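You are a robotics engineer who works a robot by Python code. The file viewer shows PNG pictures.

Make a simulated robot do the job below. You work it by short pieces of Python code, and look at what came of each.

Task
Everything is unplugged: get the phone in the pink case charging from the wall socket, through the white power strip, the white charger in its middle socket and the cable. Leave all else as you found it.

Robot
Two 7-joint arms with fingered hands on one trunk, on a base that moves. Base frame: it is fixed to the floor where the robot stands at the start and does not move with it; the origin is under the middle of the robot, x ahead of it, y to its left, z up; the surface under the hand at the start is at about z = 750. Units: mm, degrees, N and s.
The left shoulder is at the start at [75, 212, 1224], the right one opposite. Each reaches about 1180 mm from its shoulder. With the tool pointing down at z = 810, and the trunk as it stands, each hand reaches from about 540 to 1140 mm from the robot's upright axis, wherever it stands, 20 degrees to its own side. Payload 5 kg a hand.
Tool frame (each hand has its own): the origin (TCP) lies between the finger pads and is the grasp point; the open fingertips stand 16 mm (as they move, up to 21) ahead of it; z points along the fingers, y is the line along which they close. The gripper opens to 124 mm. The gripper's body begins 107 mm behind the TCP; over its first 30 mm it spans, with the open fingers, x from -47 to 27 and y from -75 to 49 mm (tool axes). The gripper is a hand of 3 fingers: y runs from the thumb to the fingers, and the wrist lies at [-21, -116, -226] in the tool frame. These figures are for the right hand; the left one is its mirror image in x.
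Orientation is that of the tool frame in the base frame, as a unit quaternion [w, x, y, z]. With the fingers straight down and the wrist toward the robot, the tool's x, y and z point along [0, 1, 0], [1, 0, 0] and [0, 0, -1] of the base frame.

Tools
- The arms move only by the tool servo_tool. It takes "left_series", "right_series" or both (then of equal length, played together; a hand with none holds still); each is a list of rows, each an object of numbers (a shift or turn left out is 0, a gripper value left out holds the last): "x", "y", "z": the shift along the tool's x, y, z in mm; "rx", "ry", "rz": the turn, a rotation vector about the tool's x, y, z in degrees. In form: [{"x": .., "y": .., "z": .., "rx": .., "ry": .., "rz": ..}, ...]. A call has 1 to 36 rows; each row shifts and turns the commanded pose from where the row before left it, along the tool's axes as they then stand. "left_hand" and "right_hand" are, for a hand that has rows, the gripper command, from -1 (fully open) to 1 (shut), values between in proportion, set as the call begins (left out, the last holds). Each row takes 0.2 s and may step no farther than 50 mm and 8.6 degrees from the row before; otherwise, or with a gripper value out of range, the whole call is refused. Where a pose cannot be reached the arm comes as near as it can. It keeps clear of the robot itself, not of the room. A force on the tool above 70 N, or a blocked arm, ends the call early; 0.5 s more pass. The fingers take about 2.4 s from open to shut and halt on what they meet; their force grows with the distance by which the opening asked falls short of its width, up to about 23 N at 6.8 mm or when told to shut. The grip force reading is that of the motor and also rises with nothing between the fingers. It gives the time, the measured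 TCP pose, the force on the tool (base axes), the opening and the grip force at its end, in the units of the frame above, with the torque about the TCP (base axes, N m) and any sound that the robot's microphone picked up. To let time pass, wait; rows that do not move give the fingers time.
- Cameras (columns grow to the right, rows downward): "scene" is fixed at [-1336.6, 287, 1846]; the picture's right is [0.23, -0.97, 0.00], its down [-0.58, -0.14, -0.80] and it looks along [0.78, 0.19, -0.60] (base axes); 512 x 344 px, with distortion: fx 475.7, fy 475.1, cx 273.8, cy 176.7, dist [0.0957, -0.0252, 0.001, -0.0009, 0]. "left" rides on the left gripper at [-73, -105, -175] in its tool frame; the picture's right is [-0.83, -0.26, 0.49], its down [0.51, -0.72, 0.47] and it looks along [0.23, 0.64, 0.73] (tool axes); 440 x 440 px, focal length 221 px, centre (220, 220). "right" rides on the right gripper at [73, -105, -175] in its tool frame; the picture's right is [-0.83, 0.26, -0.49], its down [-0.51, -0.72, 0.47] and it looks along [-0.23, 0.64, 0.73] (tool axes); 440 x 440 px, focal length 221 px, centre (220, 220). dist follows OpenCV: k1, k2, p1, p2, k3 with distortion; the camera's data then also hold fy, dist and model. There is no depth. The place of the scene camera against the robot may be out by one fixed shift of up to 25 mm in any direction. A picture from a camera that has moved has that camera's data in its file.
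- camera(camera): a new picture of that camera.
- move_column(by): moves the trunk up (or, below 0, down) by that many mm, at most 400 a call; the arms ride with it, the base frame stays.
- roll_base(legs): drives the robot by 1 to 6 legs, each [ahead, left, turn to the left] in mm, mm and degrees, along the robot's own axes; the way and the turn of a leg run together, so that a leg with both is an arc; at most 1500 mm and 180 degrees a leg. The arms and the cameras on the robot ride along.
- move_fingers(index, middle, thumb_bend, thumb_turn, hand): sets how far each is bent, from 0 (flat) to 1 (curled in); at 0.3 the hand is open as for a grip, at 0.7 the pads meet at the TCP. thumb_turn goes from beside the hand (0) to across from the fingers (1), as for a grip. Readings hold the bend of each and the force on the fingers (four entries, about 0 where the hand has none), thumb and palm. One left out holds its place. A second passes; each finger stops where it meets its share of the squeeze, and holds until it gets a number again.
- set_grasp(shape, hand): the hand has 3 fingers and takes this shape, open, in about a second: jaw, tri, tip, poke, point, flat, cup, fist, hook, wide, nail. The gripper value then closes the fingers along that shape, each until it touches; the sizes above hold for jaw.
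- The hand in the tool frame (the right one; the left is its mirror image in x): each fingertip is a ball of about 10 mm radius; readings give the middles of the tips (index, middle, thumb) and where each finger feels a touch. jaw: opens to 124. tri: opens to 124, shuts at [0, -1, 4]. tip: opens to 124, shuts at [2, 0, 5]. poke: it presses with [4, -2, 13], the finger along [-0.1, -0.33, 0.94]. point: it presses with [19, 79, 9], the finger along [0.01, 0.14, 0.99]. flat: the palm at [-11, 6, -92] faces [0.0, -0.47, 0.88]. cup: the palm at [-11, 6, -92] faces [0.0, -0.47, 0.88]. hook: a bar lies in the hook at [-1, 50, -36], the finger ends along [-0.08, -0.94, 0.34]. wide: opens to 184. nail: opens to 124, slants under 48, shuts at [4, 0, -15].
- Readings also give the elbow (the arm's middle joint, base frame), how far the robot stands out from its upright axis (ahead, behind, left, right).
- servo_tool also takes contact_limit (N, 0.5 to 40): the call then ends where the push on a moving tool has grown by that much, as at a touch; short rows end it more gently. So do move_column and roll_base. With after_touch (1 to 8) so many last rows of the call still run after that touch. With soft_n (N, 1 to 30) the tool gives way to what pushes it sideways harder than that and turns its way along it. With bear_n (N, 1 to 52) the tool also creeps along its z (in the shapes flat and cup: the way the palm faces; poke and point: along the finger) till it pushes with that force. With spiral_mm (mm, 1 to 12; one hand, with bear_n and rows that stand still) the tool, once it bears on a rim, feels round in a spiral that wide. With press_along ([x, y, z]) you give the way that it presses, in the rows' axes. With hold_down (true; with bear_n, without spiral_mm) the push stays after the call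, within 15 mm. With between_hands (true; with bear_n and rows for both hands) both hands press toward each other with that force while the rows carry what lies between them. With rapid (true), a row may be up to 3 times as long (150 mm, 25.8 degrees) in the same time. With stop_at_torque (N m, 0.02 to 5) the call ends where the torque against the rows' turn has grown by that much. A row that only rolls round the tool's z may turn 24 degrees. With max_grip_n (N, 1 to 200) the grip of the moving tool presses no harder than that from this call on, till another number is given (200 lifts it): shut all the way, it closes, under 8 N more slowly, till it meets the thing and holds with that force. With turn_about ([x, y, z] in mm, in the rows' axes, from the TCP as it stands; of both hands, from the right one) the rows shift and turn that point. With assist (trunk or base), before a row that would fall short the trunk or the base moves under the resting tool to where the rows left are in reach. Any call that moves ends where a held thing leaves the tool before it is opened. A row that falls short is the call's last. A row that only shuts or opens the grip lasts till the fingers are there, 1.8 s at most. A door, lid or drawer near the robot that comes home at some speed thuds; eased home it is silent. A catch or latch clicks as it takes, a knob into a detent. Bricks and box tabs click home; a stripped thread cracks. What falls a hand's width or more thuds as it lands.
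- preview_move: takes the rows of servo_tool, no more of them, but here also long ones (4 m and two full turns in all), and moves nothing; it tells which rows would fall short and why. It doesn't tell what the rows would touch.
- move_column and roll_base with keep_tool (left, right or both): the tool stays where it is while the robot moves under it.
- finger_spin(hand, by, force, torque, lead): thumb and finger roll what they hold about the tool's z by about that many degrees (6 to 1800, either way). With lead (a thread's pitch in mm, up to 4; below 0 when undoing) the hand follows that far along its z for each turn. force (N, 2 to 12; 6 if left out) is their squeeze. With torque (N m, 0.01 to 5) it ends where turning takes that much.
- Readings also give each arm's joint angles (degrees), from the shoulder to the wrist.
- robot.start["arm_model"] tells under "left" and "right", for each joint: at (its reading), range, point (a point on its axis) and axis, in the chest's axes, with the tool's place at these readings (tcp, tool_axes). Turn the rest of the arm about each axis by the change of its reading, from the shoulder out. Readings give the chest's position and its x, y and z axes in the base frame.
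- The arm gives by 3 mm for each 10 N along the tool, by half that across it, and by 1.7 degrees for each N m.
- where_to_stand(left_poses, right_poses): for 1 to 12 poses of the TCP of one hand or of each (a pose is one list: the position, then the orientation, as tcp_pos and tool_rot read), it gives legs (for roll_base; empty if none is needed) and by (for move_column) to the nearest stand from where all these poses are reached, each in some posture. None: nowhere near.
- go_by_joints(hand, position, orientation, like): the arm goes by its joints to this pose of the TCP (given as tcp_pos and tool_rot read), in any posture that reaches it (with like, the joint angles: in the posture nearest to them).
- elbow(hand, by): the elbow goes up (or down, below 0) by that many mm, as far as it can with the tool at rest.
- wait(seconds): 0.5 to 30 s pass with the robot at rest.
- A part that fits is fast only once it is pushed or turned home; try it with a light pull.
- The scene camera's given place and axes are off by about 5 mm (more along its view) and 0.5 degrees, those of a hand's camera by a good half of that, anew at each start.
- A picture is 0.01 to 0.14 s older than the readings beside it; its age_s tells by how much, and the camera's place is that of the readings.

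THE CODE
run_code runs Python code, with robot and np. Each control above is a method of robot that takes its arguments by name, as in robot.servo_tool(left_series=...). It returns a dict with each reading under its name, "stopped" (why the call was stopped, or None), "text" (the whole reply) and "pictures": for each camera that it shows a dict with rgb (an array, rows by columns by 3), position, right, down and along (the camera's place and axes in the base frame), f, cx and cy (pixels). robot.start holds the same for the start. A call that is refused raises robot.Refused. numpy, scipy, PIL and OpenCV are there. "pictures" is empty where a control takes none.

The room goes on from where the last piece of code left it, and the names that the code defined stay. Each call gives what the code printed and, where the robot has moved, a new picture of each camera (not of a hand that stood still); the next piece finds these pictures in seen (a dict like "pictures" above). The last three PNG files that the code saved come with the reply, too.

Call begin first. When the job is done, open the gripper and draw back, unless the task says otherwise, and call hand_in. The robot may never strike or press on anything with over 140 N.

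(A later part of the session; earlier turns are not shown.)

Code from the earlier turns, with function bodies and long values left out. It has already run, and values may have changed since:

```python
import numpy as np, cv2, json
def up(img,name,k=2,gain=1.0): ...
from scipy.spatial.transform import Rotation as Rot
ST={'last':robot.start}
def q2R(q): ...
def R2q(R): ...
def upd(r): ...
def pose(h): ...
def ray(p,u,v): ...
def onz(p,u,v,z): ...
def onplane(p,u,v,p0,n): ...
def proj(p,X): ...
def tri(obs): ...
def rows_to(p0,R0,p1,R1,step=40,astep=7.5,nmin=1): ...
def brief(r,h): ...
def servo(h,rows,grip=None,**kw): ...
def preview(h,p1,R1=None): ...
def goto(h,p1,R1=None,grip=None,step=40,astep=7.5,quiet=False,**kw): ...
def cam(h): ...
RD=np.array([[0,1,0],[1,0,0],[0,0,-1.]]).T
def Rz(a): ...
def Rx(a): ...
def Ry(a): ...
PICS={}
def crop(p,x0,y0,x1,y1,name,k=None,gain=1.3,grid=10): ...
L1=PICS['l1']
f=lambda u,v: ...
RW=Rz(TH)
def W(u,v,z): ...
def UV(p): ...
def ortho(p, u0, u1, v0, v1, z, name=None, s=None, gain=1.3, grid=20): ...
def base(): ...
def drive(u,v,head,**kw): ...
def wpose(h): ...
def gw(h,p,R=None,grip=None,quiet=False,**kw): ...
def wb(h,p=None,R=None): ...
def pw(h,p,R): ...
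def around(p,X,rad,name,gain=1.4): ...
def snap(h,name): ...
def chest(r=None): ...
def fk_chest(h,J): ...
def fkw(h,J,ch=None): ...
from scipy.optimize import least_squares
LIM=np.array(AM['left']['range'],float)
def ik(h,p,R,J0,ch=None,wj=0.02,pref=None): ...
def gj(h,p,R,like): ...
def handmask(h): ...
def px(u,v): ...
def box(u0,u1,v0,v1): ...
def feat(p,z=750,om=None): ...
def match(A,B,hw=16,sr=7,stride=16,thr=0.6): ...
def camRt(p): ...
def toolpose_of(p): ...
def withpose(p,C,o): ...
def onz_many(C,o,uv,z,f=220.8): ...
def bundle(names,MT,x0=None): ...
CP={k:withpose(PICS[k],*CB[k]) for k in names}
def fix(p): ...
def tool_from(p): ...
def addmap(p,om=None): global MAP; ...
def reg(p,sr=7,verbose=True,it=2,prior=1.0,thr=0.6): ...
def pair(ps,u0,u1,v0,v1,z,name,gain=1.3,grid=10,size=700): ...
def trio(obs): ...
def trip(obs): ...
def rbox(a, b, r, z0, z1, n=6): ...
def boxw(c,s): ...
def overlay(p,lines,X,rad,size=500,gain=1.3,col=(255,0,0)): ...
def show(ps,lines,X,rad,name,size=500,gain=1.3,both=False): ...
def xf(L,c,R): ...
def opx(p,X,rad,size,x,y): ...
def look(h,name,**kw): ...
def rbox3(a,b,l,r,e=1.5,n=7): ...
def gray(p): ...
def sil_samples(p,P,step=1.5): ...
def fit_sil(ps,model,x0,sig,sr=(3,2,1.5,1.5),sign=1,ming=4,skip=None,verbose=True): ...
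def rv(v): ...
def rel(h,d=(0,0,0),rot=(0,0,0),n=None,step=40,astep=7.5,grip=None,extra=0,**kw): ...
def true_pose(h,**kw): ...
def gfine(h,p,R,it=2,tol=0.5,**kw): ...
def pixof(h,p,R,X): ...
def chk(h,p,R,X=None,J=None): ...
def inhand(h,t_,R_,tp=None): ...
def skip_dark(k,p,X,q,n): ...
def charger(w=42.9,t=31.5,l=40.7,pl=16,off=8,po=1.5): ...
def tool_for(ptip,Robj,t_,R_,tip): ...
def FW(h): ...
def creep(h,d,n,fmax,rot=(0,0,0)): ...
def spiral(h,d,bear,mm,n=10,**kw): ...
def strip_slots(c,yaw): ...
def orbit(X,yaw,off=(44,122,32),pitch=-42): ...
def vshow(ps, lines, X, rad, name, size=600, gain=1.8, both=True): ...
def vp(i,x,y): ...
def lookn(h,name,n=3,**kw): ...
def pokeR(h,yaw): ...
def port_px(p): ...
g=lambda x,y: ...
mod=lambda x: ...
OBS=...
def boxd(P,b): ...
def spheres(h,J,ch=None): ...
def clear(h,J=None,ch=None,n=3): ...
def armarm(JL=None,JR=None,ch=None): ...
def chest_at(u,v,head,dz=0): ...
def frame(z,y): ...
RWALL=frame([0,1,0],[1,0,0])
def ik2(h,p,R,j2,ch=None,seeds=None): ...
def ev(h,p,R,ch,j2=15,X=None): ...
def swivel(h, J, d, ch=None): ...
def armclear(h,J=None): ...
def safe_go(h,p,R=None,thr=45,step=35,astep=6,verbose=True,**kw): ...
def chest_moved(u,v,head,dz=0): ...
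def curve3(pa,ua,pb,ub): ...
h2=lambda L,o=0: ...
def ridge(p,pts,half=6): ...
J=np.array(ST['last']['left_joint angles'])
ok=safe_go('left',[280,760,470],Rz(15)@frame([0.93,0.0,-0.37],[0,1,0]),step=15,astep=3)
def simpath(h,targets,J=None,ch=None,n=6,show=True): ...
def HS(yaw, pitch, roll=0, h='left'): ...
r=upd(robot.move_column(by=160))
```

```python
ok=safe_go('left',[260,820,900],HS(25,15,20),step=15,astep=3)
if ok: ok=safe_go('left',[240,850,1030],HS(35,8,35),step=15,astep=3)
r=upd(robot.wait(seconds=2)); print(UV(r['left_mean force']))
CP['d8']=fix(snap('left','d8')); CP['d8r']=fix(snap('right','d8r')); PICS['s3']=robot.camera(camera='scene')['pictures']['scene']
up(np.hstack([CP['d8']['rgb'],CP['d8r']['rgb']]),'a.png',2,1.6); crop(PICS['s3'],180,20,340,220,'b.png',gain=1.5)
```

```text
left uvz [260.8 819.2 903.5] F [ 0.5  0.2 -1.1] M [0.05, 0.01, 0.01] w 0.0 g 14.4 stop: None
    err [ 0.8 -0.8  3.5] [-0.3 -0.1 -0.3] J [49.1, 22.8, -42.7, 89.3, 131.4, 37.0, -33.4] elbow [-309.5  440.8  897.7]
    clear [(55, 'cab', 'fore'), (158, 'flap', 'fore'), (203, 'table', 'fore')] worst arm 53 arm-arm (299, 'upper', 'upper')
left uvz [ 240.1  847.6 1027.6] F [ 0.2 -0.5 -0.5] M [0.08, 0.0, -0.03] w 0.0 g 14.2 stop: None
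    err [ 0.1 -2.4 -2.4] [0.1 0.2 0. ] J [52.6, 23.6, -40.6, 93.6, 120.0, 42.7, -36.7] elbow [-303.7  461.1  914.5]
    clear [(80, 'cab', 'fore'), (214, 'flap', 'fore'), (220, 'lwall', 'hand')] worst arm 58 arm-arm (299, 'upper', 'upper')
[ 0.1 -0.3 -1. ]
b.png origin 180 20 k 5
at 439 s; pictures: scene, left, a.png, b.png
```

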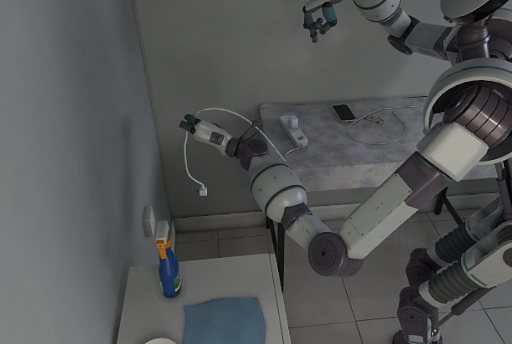

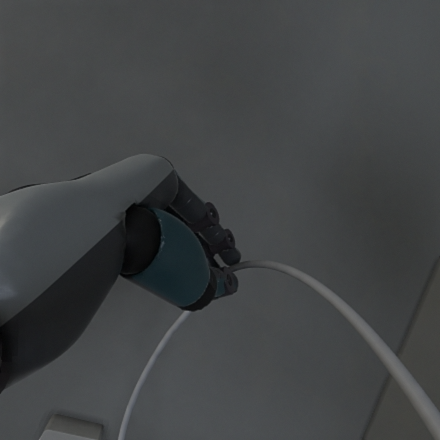

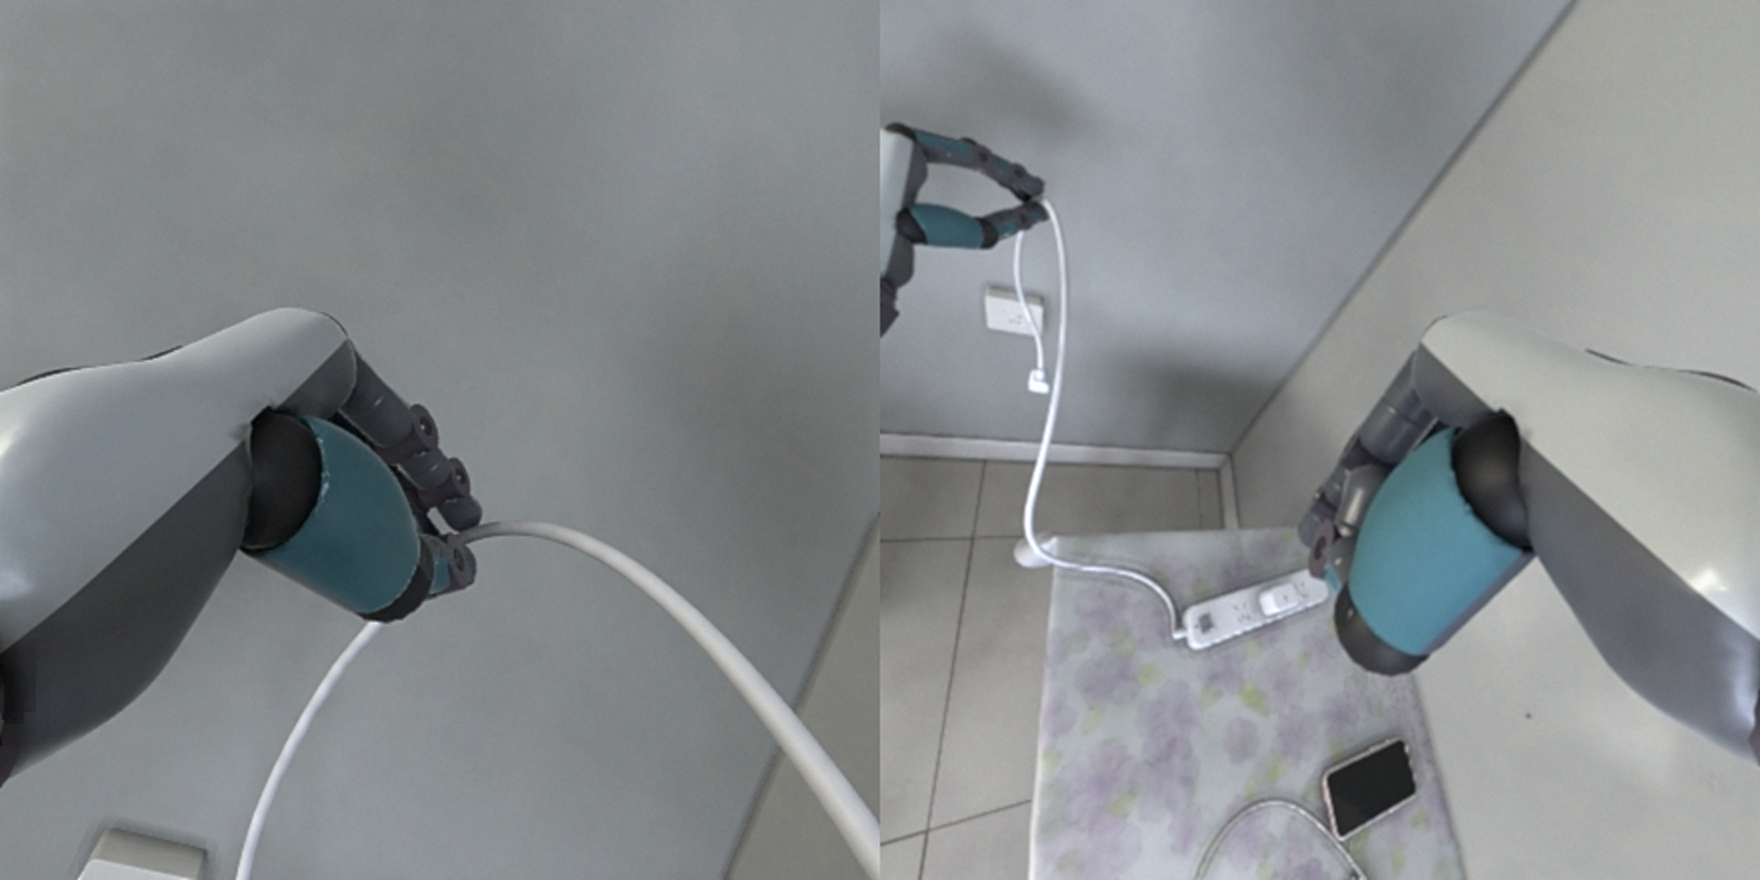

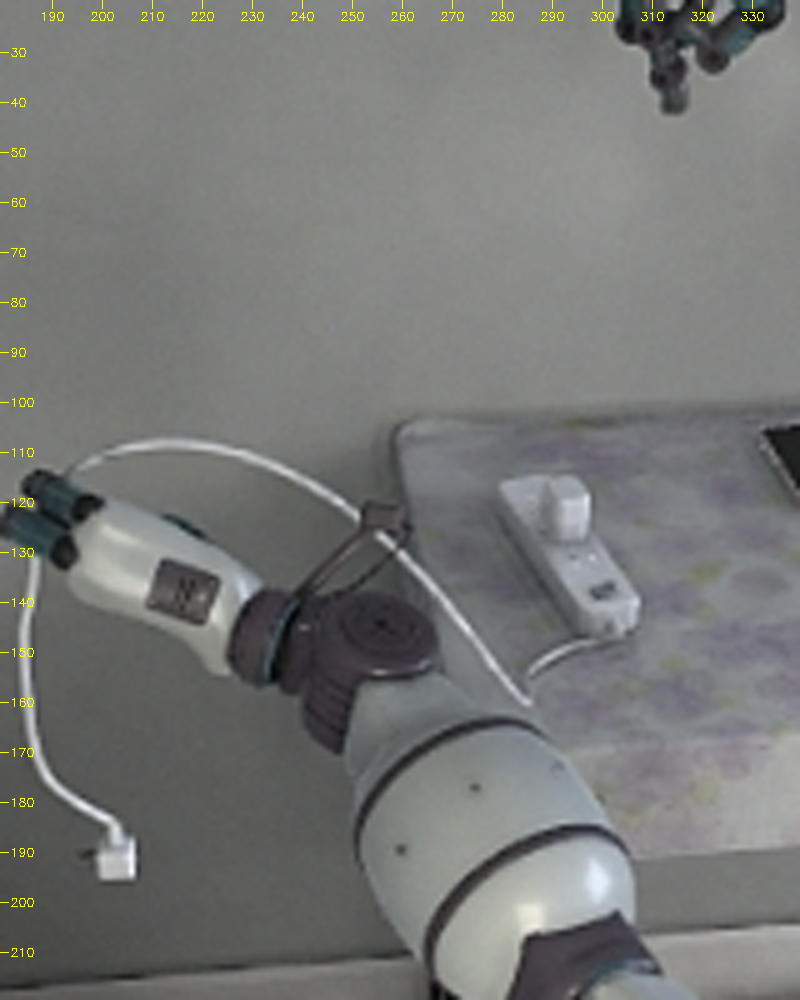

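```python
print(trip([(PICS['s3'],203,191),(CP['d8r'],79.3,190.5)]))
wb('right')
path=[([260,330,1080],Rx(35)@RD),([150,420,880],Rx(70)@RD),([130,560,760],RWALL),([180,700,720],RWALL),([250,830,715],RWALL)]
J=None
for pr in path:
    J=simpath('right',[pr],J); print('   ',armarm(None,J))
```

```text
(array([265.8, 820.4, 733.1]), [8.3, 8.3])
right uvz [ 402.2  398.9 1231.8] F [ 0.2 -0.6 -0.1] M [0.0, 0.0, 0.01] w 0.1 g 0.0 stop: None J [82.1, 53.8, -26.5, 130.0, 63.3, -111.3, 51.0] elbow [ 556.4   16.4 1167. ]
[ 260  330 1080] [ 119.   45.  -99.  143.   60. -114.  168.] err 84.6 elb [ 544.  125. 1326.] worst (204, 'bwall', 'elbow')
    (250, 'cam', 'hand')
[150 420 880] [  51.   39.  -92.  134.  -47. -104.  168.] err 36.6 elb [426.  -6. 942.] worst (118, 'table', 'elbow')
    (219, 'fore', 'hand')
[130 560 760] [  8.  -1. -30. 102. -90. -37. 171.] err 13.1 elb [  28. -107.  818.] worst (37, 'table', 'elbow')
    (132, 'fore', 'cam')
[180 700 720] [ 22.  -9. -22.  83. -90. -30. 171.] err 18.2 elb [ 30.  32. 818.] worst (24, 'flap', 'hand')
    (74, 'fore', 'cam')
[250 830 715] [ 39. -14. -13.  64. -90. -24. 171.] err 26.7 elb [ 67. 163. 854.] worst (-6, 'flap', 'hand')
    (55, 'fore', 'cam')
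at 439 s; pictures: none, as the robot has not moved
```

```python
path=[([400,380,1030],Rx(15)@RD),([300,420,940],Rx(50)@RD),([170,480,860],Rx(80)@RD),([140,600,770],RWALL),([180,700,735],RWALL),([255,815,730],RWALL)]
J=None
for pr in path:
    J=simpath('right',[pr],J); print('   ',armarm(None,J))
p0,R0=wpose('right'); rows=[]
for p,R in path:
    rows+=rows_to(p0,R0,np.array(p,float),R,50,10); p0,R0=np.array(p,float),R
print(len(rows),robot.preview_move(right_series=rows)['text'])
```

```text
[ 400  380 1030] [  80.   61.  -61.  139.   41. -114.  126.] err 0.0 elb [ 559.  -38. 1165.] worst (211, 'bwall', 'elbow')
    (266, 'cam', 'cam')
[300 420 940] [ 57.  56. -71. 143. -10. -98. 151.] err 10.5 elb [ 511.  -65. 1050.] worst (207, 'table', 'hand')
    (264, 'fore', 'hand')
[170 480 860] [ 38.  35. -73. 123. -58. -85. 171.] err 0.0 elb [368. -58. 894.] worst (69, 'table', 'elbow')
    (188, 'fore', 'hand')
[140 600 770] [ 12.  -3. -29.  98. -90. -36. 171.] err 10.7 elb [ 27. -69. 814.] worst (24, 'table', 'elbow')
    (106, 'fore', 'cam')
[180 700 735] [ 22.  -9. -22.  84. -90. -30. 171.] err 15.9 elb [ 30.  32. 818.] worst (26, 'flap', 'hand')
    (67, 'fore', 'cam')
[255 815 730] [ 37. -13. -13.  67. -90. -24. 171.] err 22.3 elb [ 65. 149. 848.] worst (-8, 'flap', 'hand')
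    (50, 'fore', 'cam')
25 right hand would fall short: row 10, 11, 18, 19, 20, 21, 22, 23, 24, 25 (row 10: joint 4 at its end (1 is at the shoulder); short by 34.0 mm and 8.0 degrees; another posture of the arm reaches the last pose; with assist the robot looks for a place from which the rows are in reach)
right fingertips at the last pose, as now bent (base frame): [[-47.0, 856.0, 734.0], [-31.0, 797.0, 716.0], [-33.0, 804.0, 737.0]]
at 439 s; pictures: scene
```

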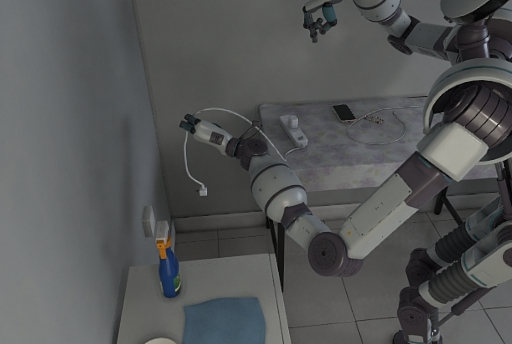

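```python
ch=chest()
for j2 in (-5,5,15):
    for p in ([150,520,850],[255,815,730]):
        J,e,a=ik2('right',p,RWALL,j2,ch,seeds=[[30,j2,-30,100,100,35,-10]]); print(p,J.round(),round(e),round(a),fkw('right',J)[2][3].round(),clear('right',J),armarm(None,J))
JT,e,a=ik2('right',[150,520,850],RWALL,10,ch,seeds=[[30,10,-30,100,100,35,-10]])
J0=np.array(ST['last']['right_joint angles'])
for t in np.linspace(0,1,9):
    J=J0+(JT-J0)*t; p,R,pts=fkw('right',J); print(J.round(),p.round(),R[:,2].round(2),'elb',pts[3].round(),clear('right',J,n=1),armarm(None,J))
```

```text
[150, 520, 850] [  0.  -5. -24. 113.  84.  28.  -8.] 0 0 [ -27. -144.  836.] [(136, 'table', 'hand'), (148, 'flap', 'hand'), (205, 'leg', 'hand')] (159, 'fore', 'hand')
[255, 815, 730] [ 45.  -5. -33.  53.  80.  41.  24.] 0 0 [143. 173. 861.] [(18, 'flap', 'hand'), (93, 'table', 'hand'), (105, 'leg', 'hand')] (93, 'fore', 'cam')
[150, 520, 850] [  6.   5. -32. 113.  92.  40.  -9.] 0 0 [  61. -148.  822.] [(136, 'table', 'hand'), (148, 'flap', 'hand'), (205, 'leg', 'hand')] (159, 'fore', 'hand')
[255, 815, 730] [ 56.   5. -65.  53. 110.  57.  26.] 0 0 [236. 200. 897.] [(18, 'flap', 'hand'), (61, 'table', 'fore'), (102, 'leg', 'fore')] (93, 'fore', 'cam')
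[150, 520, 850] [ 13.  15. -43. 113.  99.  54.  -7.] 0 0 [ 159. -131.  821.] [(85, 'table', 'elbow'), (148, 'flap', 'hand'), (205, 'leg', 'hand')] (159, 'fore', 'hand')
[255, 815, 730] [ 67.   7. -89.  53. 130.  67.  32.] 0 0 [279. 242. 945.] [(18, 'flap', 'hand'), (54, 'table', 'fore'), (95, 'leg', 'fore')] (93, 'fore', 'cam')
[  82.   54.  -26.  130.   63. -111.   51.] [ 402.  400. 1230.] [ 0.  0. -1.] elb [ 556.   15. 1166.] [(214, 'bwall', 'elbow')] (299, 'upper', 'upper')
[ 73.  48. -28. 128.  67. -92.  44.] [ 313.  473. 1164.] [-0.2  0.1 -1. ] elb [ 531.   33. 1102.] [(238, 'bwall', 'elbow')] (272, 'cam', 'hand')
[ 64.  43. -29. 126.  71. -72.  36.] [ 220.  519. 1121.] [-0.5  0.1 -0.9] elb [ 496.   39. 1036.] [(211, 'table', 'elbow')] (180, 'cam', 'hand')
[ 55.  37. -31. 123.  75. -52.  29.] [ 143.  550. 1101.] [-0.7  0.2 -0.7] elb [450.  32. 973.] [(148, 'table', 'elbow')] (114, 'cam', 'hand')
[ 46.  32. -32. 121.  79. -32.  21.] [  98.  572. 1093.] [-0.9  0.4 -0.4] elb [394.  13. 917.] [(92, 'table', 'elbow')] (71, 'cam', 'hand')
[ 36.  26. -33. 119.  83. -12.  14.] [  88.  588. 1077.] [-0.8  0.5 -0.1] elb [331. -17. 871.] [(46, 'table', 'elbow')] (53, 'cam', 'hand')
[ 27.  21. -35. 117.  87.   7.   7.] [ 106.  593. 1035.] [-0.7  0.7  0.1] elb [260. -54. 838.] [(22, 'table', 'elbow')] (57, 'fore', 'hand')
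[ 18.  15. -36. 115.  91.  27.  -1.] [134. 575. 957.] [-0.3  0.9  0.2] elb [186. -97. 820.] [(61, 'table', 'elbow')] (90, 'fore', 'hand')
[  9.  10. -38. 113.  95.  47.  -8.] [150. 520. 850.] [-0.  1.  0.] elb [ 108. -142.  819.] [(131, 'table', 'elbow')] (159, 'fore', 'hand')
at 439 s; pictures: none, as the robot has not moved
```

```python
from scipy.optimize import minimize
CORD=np.array([[440,415,765],[400,470,760],[330,520,765],[290,540,790],[280,590,860],[270,640,930],[255,750,1020],[240,850,1030],[240,890,900],[255,870,800],[266,820,733],[584,440,810]],float)
def allsph(h,J,ch=None):
    L=spheres(h,J,ch); p,R,_=fkw(h,J,ch); L+=[(p+R@[0,0,-15],45,'tips'),(p+R@[0,10,-65],50,'fing')]
    return np.array([l[0] for l in L]),np.array([l[1] for l in L])
def mkclear(h,pts=None,ch=None):
    o='left' if h=='right' else 'right'; ch=ch or chest(); PO,RO=allsph(o,ST['last'][o+'_joint angles'],ch); PO,RO=PO[2:],RO[2:]
    b=base(); ax=UV([b[0],b[1],0])[:2]
    def c(J):
        P,r=allsph(h,J,ch); d=[(boxd(P,b_)-r).min() for b_ in OBS.values()]
        d.append((np.linalg.norm(P[2:,None]-PO[None],axis=-1)-r[2:,None]-RO[None]).min())
        if pts is not None: d.append((np.linalg.norm(P[:,None]-pts[None],axis=-1)-r[:,None]).min())
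        d.append((np.linalg.norm(P[8:,:2]-ax,axis=1)-r[8:]).min()-70)
        return np.array(d)
    return c
def plan(h,J0,J1,c,want=100,nw=2,init=None):
    J0=np.array(J0,float);J1=np.array(J1,float); x0=np.concatenate([J0+(J1-J0)*(i+1)/(nw+1) for i in range(nw)]) if init is None else np.ravel(init)
    def pts(x):
        Wp=[J0]+list(x.reshape(nw,7))+[J1]; return Wp,[a+(b-a)*t for a,b in zip(Wp,Wp[1:]) for t in (0.25,.5,.75,1)][:-1]
    def res(x):
        Wp,Sx=pts(x); return np.r_[np.concatenate([np.clip(want-c(J),0,None) for J in Sx])*0.5,0.15*np.diff(Wp,axis=0).ravel()]
    s=least_squares(res,x0,bounds=(np.tile(LIM[:,0]+6,nw),np.tile(LIM[:,1]-6,nw)),max_nfev=25); Wp,Sx=pts(s.x)
    for J in [J0]+Sx+[J1]: p,R,pt=fkw(h,J); print(J.round(),p.round(),'elb',pt[3].round(),int(c(J).min()),c(J).argmin())
    return Wp
cR=mkclear('right',CORD)
JT,e,a=ik2('right',[130,540,830],RWALL,5,ch,seeds=[[30,10,-30,100,100,35,-10]])
Wp=plan('right',ST['last']['right_joint angles'],JT,cR,want=110)
```

```text
[  82.   54.  -26.  130.   63. -111.   51.] [ 402.  400. 1230.] elb [ 556.   15. 1166.] 214 6
[ 71.  53. -25. 131.  63. -99.  47.] [ 366.  427. 1156.] elb [ 540.   -4. 1112.] 230 6
[ 60.  52. -23. 131.  64. -87.  43.] [ 326.  441. 1089.] elb [ 519.  -32. 1063.] 193 8
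[ 49.  51. -22. 132.  64. -75.  38.] [ 284.  442. 1030.] elb [ 493.  -69. 1022.] 165 8
[ 37.  50. -20. 132.  64. -63.  34.] [244. 433. 980.] elb [ 463. -113.  989.] 159 8
[ 25.  48. -18. 134.  65. -51.  30.] [188. 411. 942.] elb [ 420. -164.  958.] 134 0
[ 13.  45. -17. 135.  66. -39.  26.] [144. 382. 918.] elb [ 374. -222.  943.] 118 0
[  0.  43. -15. 136.  67. -27.  21.] [114. 349. 903.] elb [ 324. -284.  944.] 120 0
[-12.  41. -14. 138.  68. -15.  17.] [100. 312. 893.] elb [ 275. -345.  964.] 136 0
[ -7.  32. -19. 130.  74.  -0.  11.] [127. 378. 890.] elb [ 223. -308.  911.] 104 0
[ -2.  23. -25. 123.  79.  15.   6.] [147. 437. 876.] elb [ 171. -257.  867.] 100 0
[  4.  14. -31. 115.  84.  29.   0.] [151. 490. 854.] elb [ 120. -194.  834.] 95 10
[  9.   5. -36. 108.  90.  44.  -5.] [130. 540. 830.] elb [  71. -125.  816.] 43 10
at 439 s; pictures: none, as the robot has not moved
```

```python
def follow(h,Wp,c,sub=2,minc=50):
    Sx=[a+(b-a)*(k+1)/sub for a,b in zip(Wp,Wp[1:]) for k in range(sub)]
    for J in Sx:
        p,R,_=fkw(h,J)
        try: r=upd(robot.go_by_joints(hand=h,position=[float(x) for x in W(*p)],orientation=R2q(RW@R),like=[float(x) for x in J]))
        except robot.Refused as ex: print('refused',ex); return False
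        K=np.array(r[h+'_joint angles']); d=c(K)[:-1]; print(K.round(),'dev',np.abs(K-J).max().round(),wpose(h)[0].round(),UV(r[h+'_elbow']).round(),int(d.min()),d.argmin(),r['stopped'])
        if r['stopped'] or d.min()<minc: return False
    return True
r=upd(robot.set_grasp(shape='tri',hand='right')); r=servo('right',[{}]*5,grip=0.1)
ok=follow('right',Wp,cR); print(ok)
```

```text
[ 71.  62. -39. 131.  67. -76.  48.] dev 16.0 [ 325.  441. 1088.] [ 553.  -63. 1143.] 193 8 None
[ 38.  50. -21. 132.  64. -63.  34.] dev 1.0 [244. 433. 979.] [ 467. -111.  994.] 159 8 None
[ 13.  46. -18. 135.  66. -38.  26.] dev 1.0 [144. 382. 917.] [ 381. -226.  945.] 124 0 None
[-12.  42. -14. 138.  67. -14.  18.] dev 1.0 [100. 311. 892.] [ 283. -348.  971.] 134 0 None
refused it found no way there; nothing moved
False
at 452 s; pictures: scene, right
```

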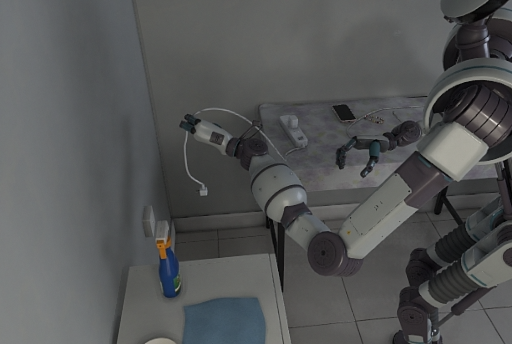

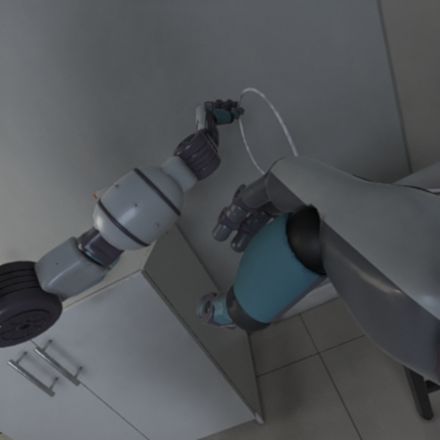

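```python
def follow_rows(h,Ja,Jb,c,n=10,minc=50):
    for k in range(n):
        J=Ja+(Jb-Ja)*(k+1)/n; p,R,_=fkw(h,J); r=gw(h,p,R,quiet=True,step=30,astep=5)
        K=np.array(r[h+'_joint angles']); d=c(K)[:-1]; print(K.round(),wpose(h)[0].round(),(wpose(h)[0]-p).round(),UV(r[h+'_elbow']).round(),int(d.min()),d.argmin(),r['stopped'])
        if r['stopped'] or d.min()<minc: return False
    return True
ok=follow_rows('right',np.array(ST['last']['right_joint angles']),Wp[-1],cR,minc=45)
```

```text
[ -9.  40. -18. 135.  69.  -6.  16.] [110. 339. 892.] [ 0.  1. -0.] [ 274. -332.  947.] 117 0 None
[ -8.  35. -19. 132.  70.  -2.  16.] [122. 363. 889.] [ 1. -1. -1.] [ 239. -316.  924.] 106 0 None
[ -6.  29. -20. 129.  69.   2.  15.] [130. 388. 890.] [-1. -1.  2.] [ 205. -302.  902.] 104 0 None
[ -5.  24. -21. 126.  68.   6.  15.] [140. 413. 883.] [ 0.  1. -1.] [ 172. -282.  881.] 102 0 None
[ -4.  18. -21. 123.  68.  10.  15.] [147. 435. 878.] [1. 0. 1.] [ 130. -257.  863.] 111 0 None
[ -3.  12. -21. 120.  67.  13.  13.] [150. 456. 867.] [-1. -1. -2.] [  90. -234.  848.] 109 0 None
[ -2.   6. -20. 117.  67.  14.  11.] [152. 479. 860.] [-0.  1. -0.] [  42. -205.  841.] 110 0 None
[  5.  12. -32. 114.  85.  32.  -1.] [148. 499. 852.] [-0.  0.  2.] [ 108. -180.  830.] 102 8 None
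[  7.  10. -35. 110.  87.  39.  -2.] [143. 519. 836.] [ 1. -0. -2.] [  99. -154.  821.] 94 1 None
[ 10.   6. -37. 108.  91.  46.  -5.] [131. 538. 832.] [ 0. -0.  2.] [  83. -124.  813.] 83 8 None
at 463 s; pictures: scene, right
```

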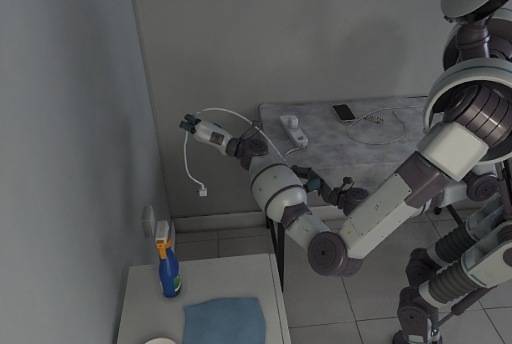

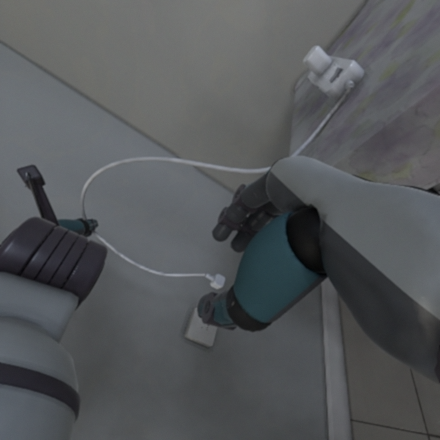

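```python
p,R=wpose('left'); safe_go('left',p+[-55,10,10],step=10)
safe_go('right',[140,650,770],RWALL,step=25)
r=upd(robot.wait(seconds=3))
def fx(h,name,n=2):
    p=snap(h,name); a=p['rgb'].astype(np.float32)
    for i in range(n-1): a+=cam(h)['rgb']
    p['rgb']=np.round(a/n).astype(np.uint8); CP[name]=fix(p); return CP[name]
fx('right','e1',1); r=upd(robot.wait(seconds=0.7)); fx('right','e1b',1)
vs=vshow([CP['e1'],CP['e1b']],[],[210,830,742],60,'a.png',600,gain=1.5,both=False)
```

```text
left uvz [ 184.5  859.  1038.9] F [-0.2  0.6  0. ] M [0.07, 0.03, -0.04] w 0.0 g 14.0 stop: None
    err [-0.1  1.4  1.7] [-0.2 -0.1 -0. ] J [50.3, 29.3, -38.5, 98.4, 123.2, 42.1, -36.8] elbow [-354.3  461.2  921.8]
    clear [(85, 'cab', 'fore'), (212, 'lwall', 'hand'), (233, 'bottle', 'fore')] worst arm 81 arm-arm (176, 'fore', 'cam')
right uvz [137.4 650.7 768.6] F [-0.6 -0.8  0.7] M [-0.02, 0.01, 0.0] w 54.4 g 0.1 stop: None
    err [-2.6  0.7 -1.4] [ 0.1 -0.1 -0.3] J [25.2, 3.7, -43.1, 86.9, 91.3, 51.0, 4.8] elbow [126.1  -1.8 811.8]
    clear [(73, 'flap', 'hand'), (114, 'table', 'elbow'), (150, 'leg', 'hand')] worst arm 111 arm-arm (120, 'fore', 'cam')
at 475 s; pictures: scene, right, left, a.png
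```

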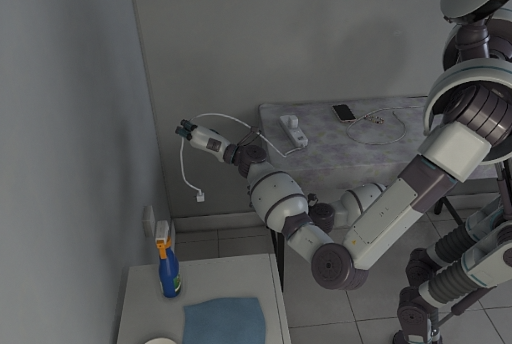

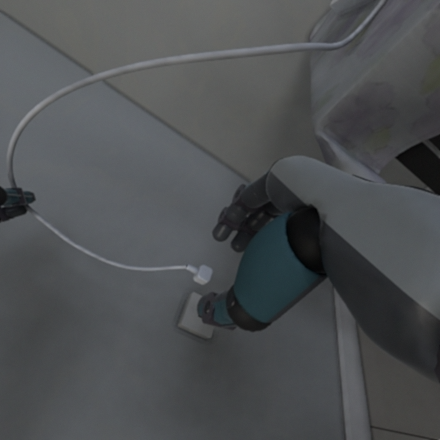

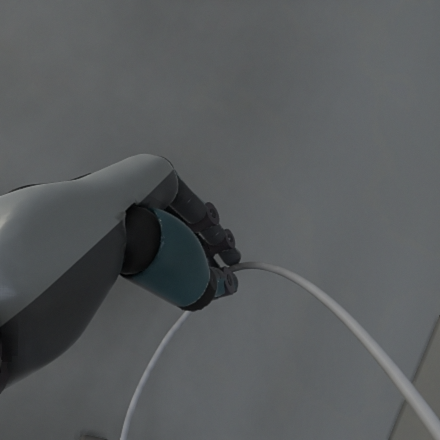

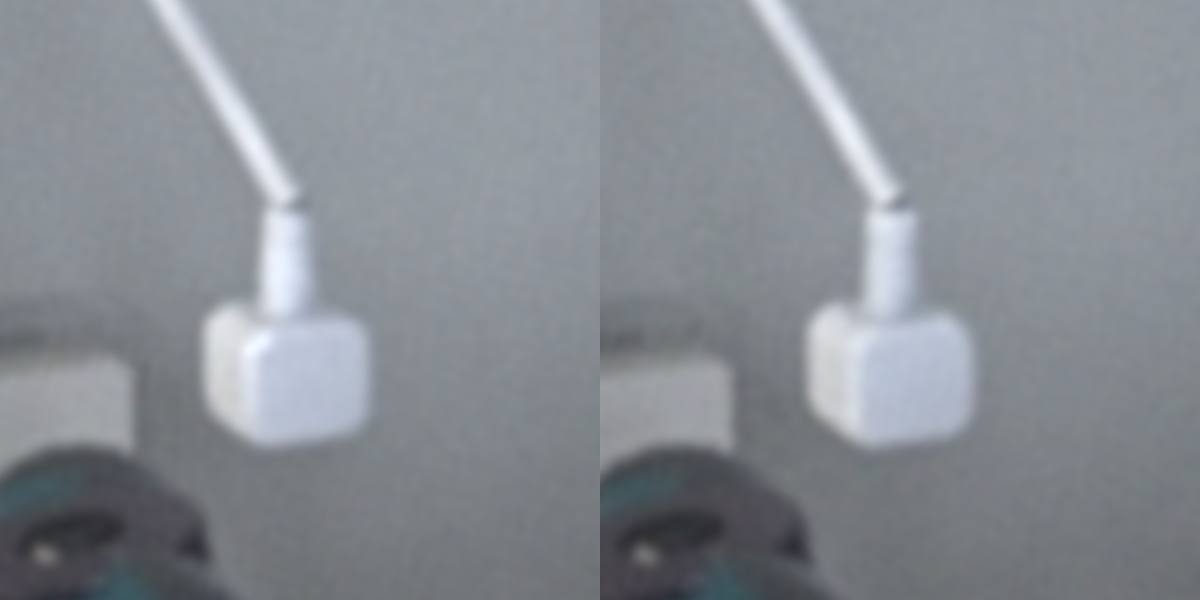

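```python
# plug frame: x toward the boot, y blade to blade, z along the blades
def plugbody(a,b,l,r,e=2): return rbox3(a,b,l,r,e)
Rp0=Rz(-15)@np.array([[0,-1,0],[0,0,-1],[1,0,0.]]).T; print(np.linalg.det(Rp0))
mod=lambda x: plugbody(*x[6:10])@(rv(x[3:6])@Rp0).T+x[:3]
def skipboot(k,p,X,q,n):
    l=Rp0.T@(X-[344,401,764]); return l[0]>8 and abs(l[2]+0)<8
xp=fit_sil([CP[k] for k in ('p1','p2','p3')]+[fix(dict(L1,hand='left'))][:0],mod,[344,401.5,764,0,0,0,25,28,25,6],[3,3,1,1,1,4,2,2,2,2],sr=(2.5,2,1.5,1.5),skip=skipboot)
def plug(a=25,b=28,l=25,r=6,pl=16,ox=0,bz=-1):
    L=rbox(a,b,r,-l/2,l/2)+boxw([ox,6.35,l/2+pl/2],[6.3,1.5,pl])+boxw([ox,-6.35,l/2+pl/2],[6.3,1.5,pl])
    t=np.linspace(0,2*np.pi,17)
    return L+[np.c_[np.full(17,x),rr*np.cos(t),bz+rr*np.sin(t)] for x,rr in ((a/2,5.4),(a/2+21,4.6))]
vs=vshow([CP[k] for k in ('p1','p2','p3')],xf(plug(*xp[6:10]),xp[:3],rv(xp[3:6])@Rp0),xp[:3]+[4,-5,0],32,'a.png',500,gain=1.5,both=False)
safe_go('right',[190,730,745],Rz(15)@RWALL,step=20); r=upd(robot.wait(seconds=1)); fx('right','e2',3)
safe_go('right',[175,740,700],Rz(-8)@RWALL,step=20); r=upd(robot.wait(seconds=1)); fx('right','e3',3)
vs=vshow([CP[k] for k in ('e1b','e2','e3')],[],[210,830,735],45,'b.png',500,gain=1.5,both=False)
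```

```text
0.9999999999999998
n [58, 53, 52] med px 0.12 [343.47, 401.64, 767.33, 3.05, -16.71, -0.81, 26.01, 25.92, 25.9, 7.11]
right uvz [192.9 728.4 745.9] F [0.8 0.2 0.3] M [0.0, -0.02, -0.02] w 54.4 g 0.0 stop: None
    err [ 2.9 -1.6  0.9] [-0.2  0.2 -0.2] J [36.8, 9.7, -44.8, 76.3, 92.9, 34.4, 17.3] elbow [212.4  56.9 832.2]
    clear [(-15, 'flap', 'hand'), (47, 'table', 'elbow'), (70, 'leg', 'hand')] worst arm 48 arm-arm (141, 'fore', 'cam')
right uvz [174.8 742.  699.3] F [-0.7 -0.5  0. ] M [0.01, 0.03, 0.01] w 54.4 g 0.1 stop: None
    err [-0.2  2.  -0.7] [ 0.4 -0.1  0. ] J [39.5, -4.4, -45.8, 57.6, 88.8, 60.0, 20.4] elbow [118.2 131.3 840.7]
    clear [(52, 'flap', 'hand'), (119, 'table', 'hand'), (133, 'leg', 'hand')] worst arm 67 arm-arm (132, 'fore', 'cam')
at 485 s; pictures: scene, right, a.png, b.png
```

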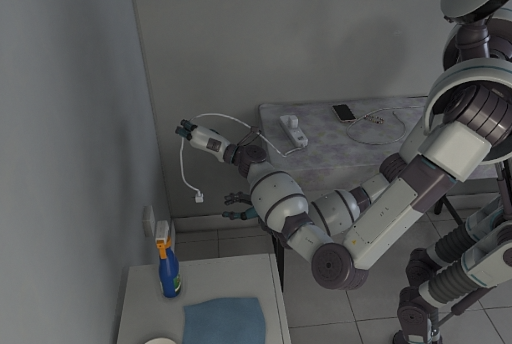

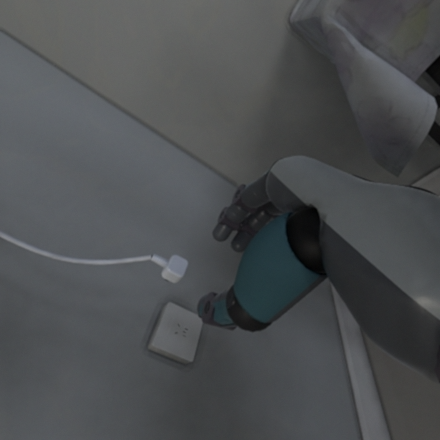

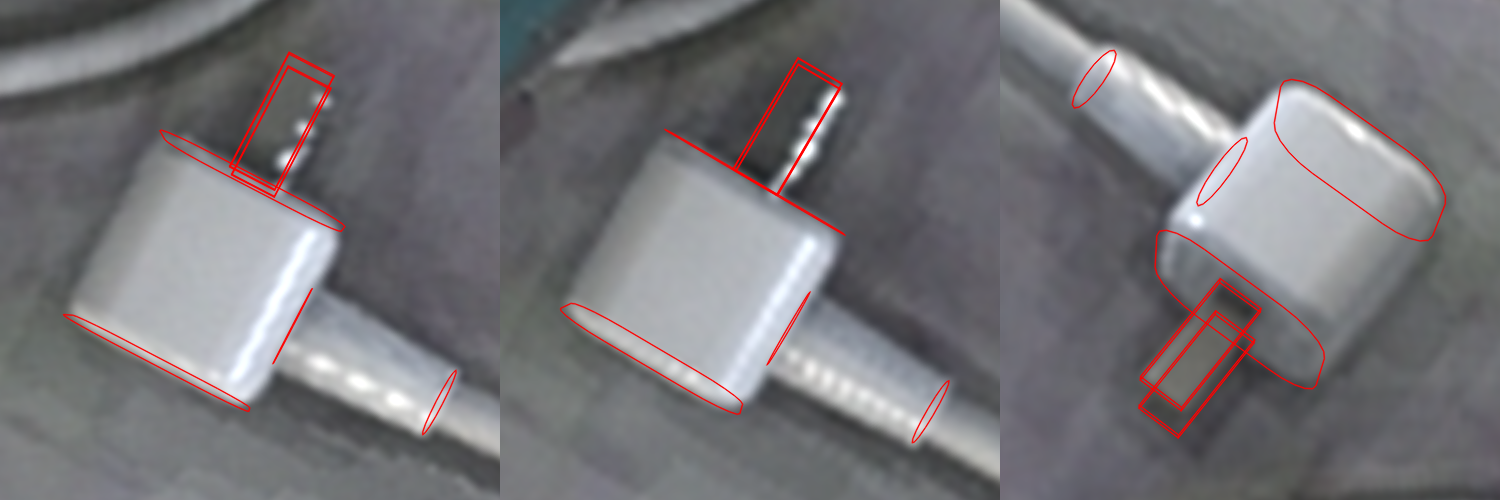

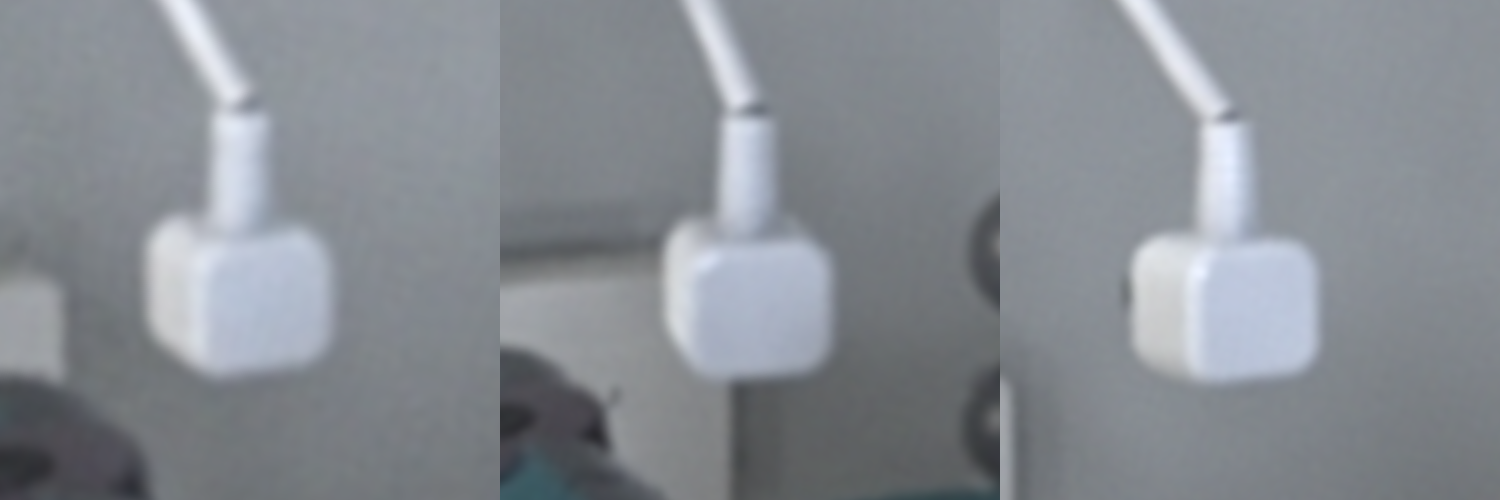

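```python
bt,e=trip([vp(0,241,108),vp(1,748,113),vp(2,1227,120)]); bc,e2=trip([vp(0,239,297),vp(1,749,300),vp(2,1227,309)]); print(bt,e,bc,e2)
PB=plugbody(26,26.5,26,7)
Rh0=frame([0,1,0],[1,0,0])
mod=lambda x: PB@(rv(x[3:6])@Rh0).T+x[:3]
def skipboot(k,p,X,q,n):
    l=Rh0.T@(X-bc); return l[0]>9 and abs(l[1])<8
ks=('e1b','e2','e3')
for y0 in (-10,0,10):
    xh=fit_sil([CP[k] for k in ks],mod,np.r_[bc,0,0,y0],[4,4,4,6,6,20],sr=(2.5,2,1.5,1.5),skip=skipboot,ming=3)
Rh=rv(xh[3:6])@Rh0; print(Rh.T@(bt-xh[:3]))
vs=vshow([CP[k] for k in ks],xf(plug(26,26.5,26,7),xh[:3],Rh),[210,830,735],45,'b.png',500,gain=1.5,both=False)
```

```text
[212.9 841.3 758.1] [1.1, 0.5, 0.5] [212.8 841.4 722.4] [0.7, 0.5, 0.4]
n [33, 40, 43] med px 0.23 [212.16, 842.17, 723.25, -3.94, 1.01, -0.93]
n [33, 40, 43] med px 0.24 [212.12, 842.08, 723.3, -4.09, 0.57, -0.64]
n [33, 40, 42] med px 0.21 [212.13, 842.1, 723.3, -3.86, 0.79, -0.77]
[34.6  0.3 -3.1]
at 485 s; pictures: b.png
```

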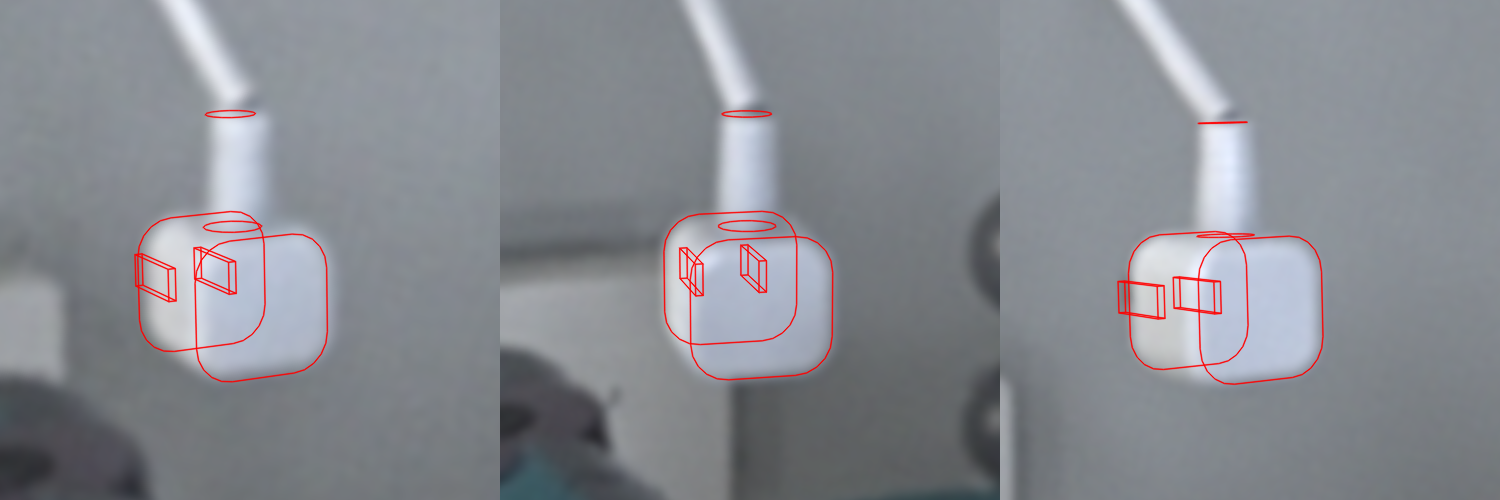

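```python
Rh=rv([-3.5,0.5,-0.7])@Rh0; pg=xh[:3]-Rh@np.array([0,-0.5,6.3])
J,e,a=ik('right',pg,Rh,ST['last']['right_joint angles']); print(J,e,a,clear('right',J),armarm(None,J))
safe_go('right',pg-Rh[:,2]*50,Rh,step=15)
r=gw('right',pg,Rh,step=10,contact_limit=3); r=upd(robot.wait(seconds=1))
fx('right','e4',3); t,Q=tool_from(CP['e4']); print(Q.T@(xh[:3]-t))
vs=vshow([CP['e4']],xf(plug(26,26.5,26,7),xh[:3],Rh),xh[:3],50,'b.png',600,gain=1.5)
```

```text
[ 49.5  -5.6 -44.1  48.9  93.8  47.7  18.5] 0.0015417130036125435 0.00012050810413906297 [(57, 'flap', 'hand'), (122, 'table', 'fore'), (147, 'leg', 'hand')] (104, 'fore', 'cam')
right uvz [211.8 785.3 726.9] F [-0.4  0.4  0.6] M [-0.02, 0.02, 0.0] w 54.4 g 0.1 stop: None
    err [-0.1 -0.6  0.2] [ 0.1 -0.  -0.1] J [44.0, 0.3, -46.5, 61.8, 99.2, 50.0, 12.2] elbow [170.7 144.  853.3]
    clear [(16, 'flap', 'hand'), (92, 'table', 'elbow'), (110, 'leg', 'hand')] worst arm 83 arm-arm (104, 'fore', 'cam')
right uvz [212.7 834.4 726. ] F [-0.4  1.  -0.6] M [0.07, -0.02, 0.0] w 54.4 g 0.1 stop: None
    err [ 0.1 -1.4  2.3] [ 0.1 -0.1 -0.2] J [52.6, -2.4, -54.1, 50.0, 103.6, 52.8, 18.6] elbow [177.4 206.1 886. ]
[-1.1 -0.6  7.7]
at 491 s; pictures: scene, right, b.png
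```

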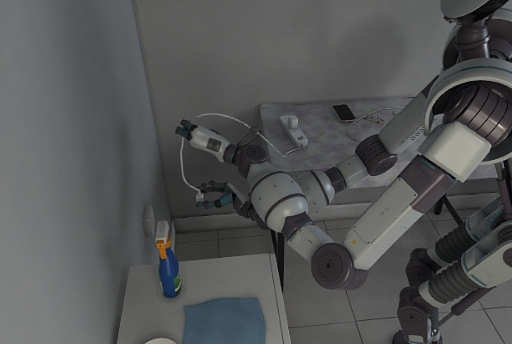

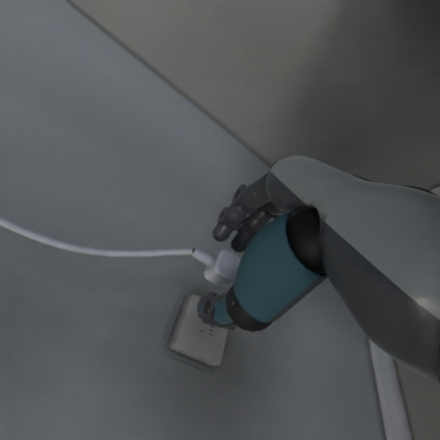

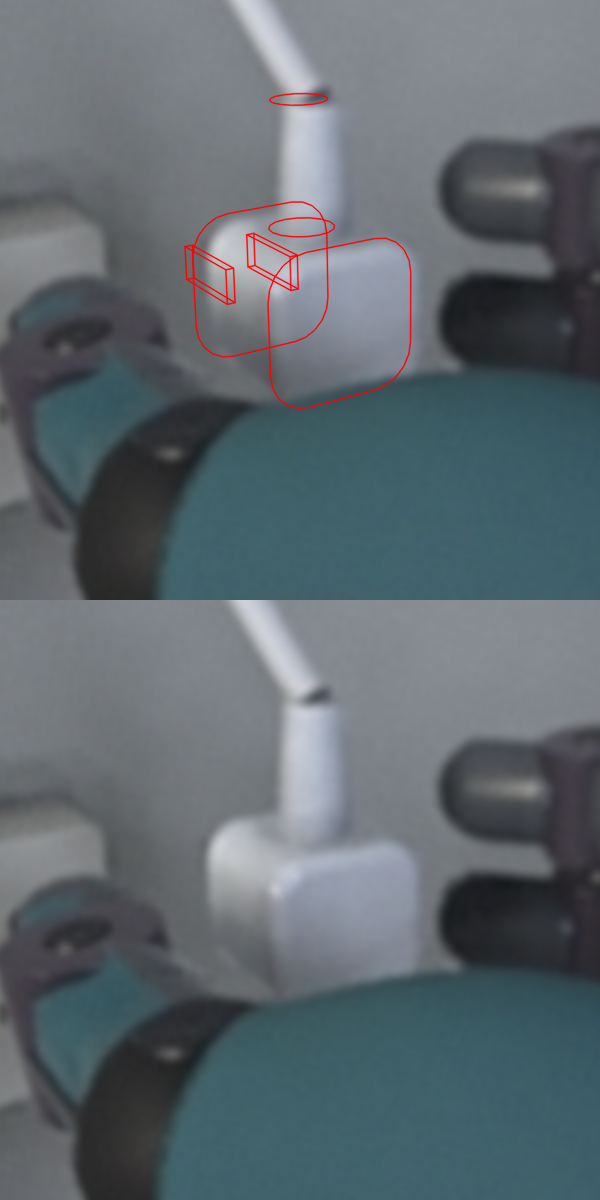

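```python
def skip4(k,p,X,q,n):
    l=Rh0.T@(X-xh[:3]); return (l[0]>9 and abs(l[1])<8) or l[0]<-8
for i in range(6):
    r=upd(robot.wait(seconds=0.5+0.07*i)); p=fx('right','e5',1)
    x=fit_sil([p],mod,xh+[1.5,0,0,0,0,0],[3,0.1,3,.5,.5,3],sr=(2,1.5,1.5),skip=skip4,ming=2)
vs=vshow([CP['e5']],xf(plug(26,26.5,26,7),x[:3],rv(x[3:6])@Rh0),xh[:3],50,'b.png',600,gain=1.5,both=False)
```

```text
n [26] med px 0.1 [214.1, 842.09, 721.79, -3.72, 0.83, -0.53]
n [26] med px 0.11 [214.28, 842.09, 721.55, -3.74, 0.84, 1.09]
n [26] med px 0.1 [214.11, 842.09, 721.7, -3.73, 0.84, 0.28]
n [26] med px 0.07 [214.19, 842.09, 721.68, -3.73, 0.84, 0.59]
n [26] med px 0.09 [214.18, 842.09, 721.62, -3.74, 0.84, 0.54]
n [26] med px 0.07 [214.16, 842.09, 721.79, -3.73, 0.84, 0.25]
at 495 s; pictures: scene, b.png
```

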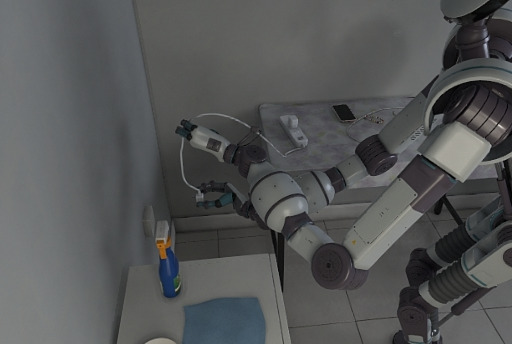

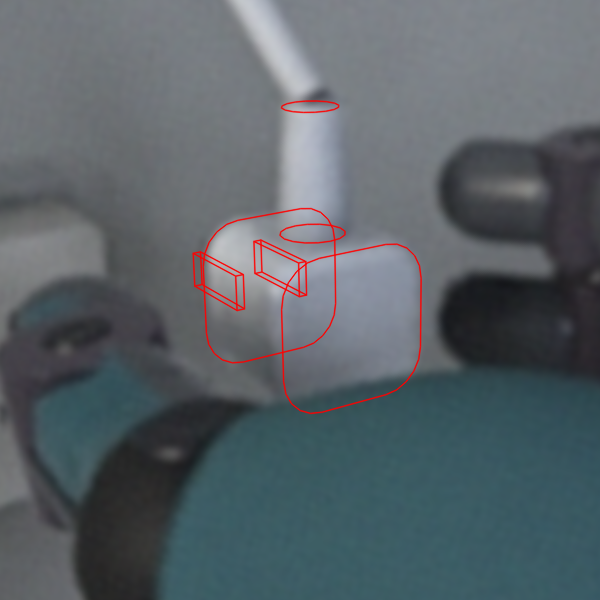

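```python
r=rel('right',[0.7,-0.5,-1.8],extra=2)
r=servo('right',[{}]*6,grip=0.45,max_grip_n=6); print(r['right_width'],r['right_finger forces'])
r=servo('right',[{}]*10,grip=1,max_grip_n=6); wb('right'); print(r['right_fingertips'],r.get('right_touch'),r['right_finger forces'])
fx('right','e6',3)
r=servo('right',[{}]*6,grip=1,max_grip_n=200); wb('right'); print(r['right_fingertips'],r.get('right_touch'),r['right_finger forces'])
fx('right','e7',3); t,Q=tool_from(CP['e7'])
vs=vshow([CP['e6'],CP['e7']],xf(plug(26,26.5,26,7),t+Q@[0,-1,6],Q),t+Q@[0,-1,6],45,'b.png',600,gain=1.5)
```

```text
34.3 [0.0, 0.0, 0.0, 0.0, 0.0, 0.0]
right uvz [212.6 835.  723.1] F [-0.8 -0.   1. ] M [-0.01, 0.0, -0.01] w 22.9 g 6.4 stop: None J [53.2, -2.1, -55.3, 49.4, 104.5, 53.2, 19.3] elbow [178.5 212.2 891.6]
[[12.0, 20.3, 4.9], [-11.5, 19.8, 3.9], [0.1, -23.3, 3.4]] [[9.2, 11.7, 6.1], [-7.8, 12.3, 5.5], [0.8, -15.4, 3.4]] [3.1, 2.0, 0.1, 0.0, 5.1, 0.0]
right uvz [212.6 835.  723.1] F [ 0.3 -0.1  0. ] M [-0.04, 0.04, 0.0] w 21.1 g 23.2 stop: None J [53.2, -2.1, -55.3, 49.4, 104.5, 53.2, 19.3] elbow [178.5 212.2 891.6]
[[12.6, 18.9, 4.5], [-13.2, 18.9, 4.9], [0.0, -21.9, 3.2]] [[10.0, 12.4, 5.2], [-8.2, 12.3, 5.3], [-0.3, -14.3, 3.2]] [11.8, 7.9, 0.0, 0.0, 20.6, 0.1]
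at 502 s; pictures: scene, right, b.png
```

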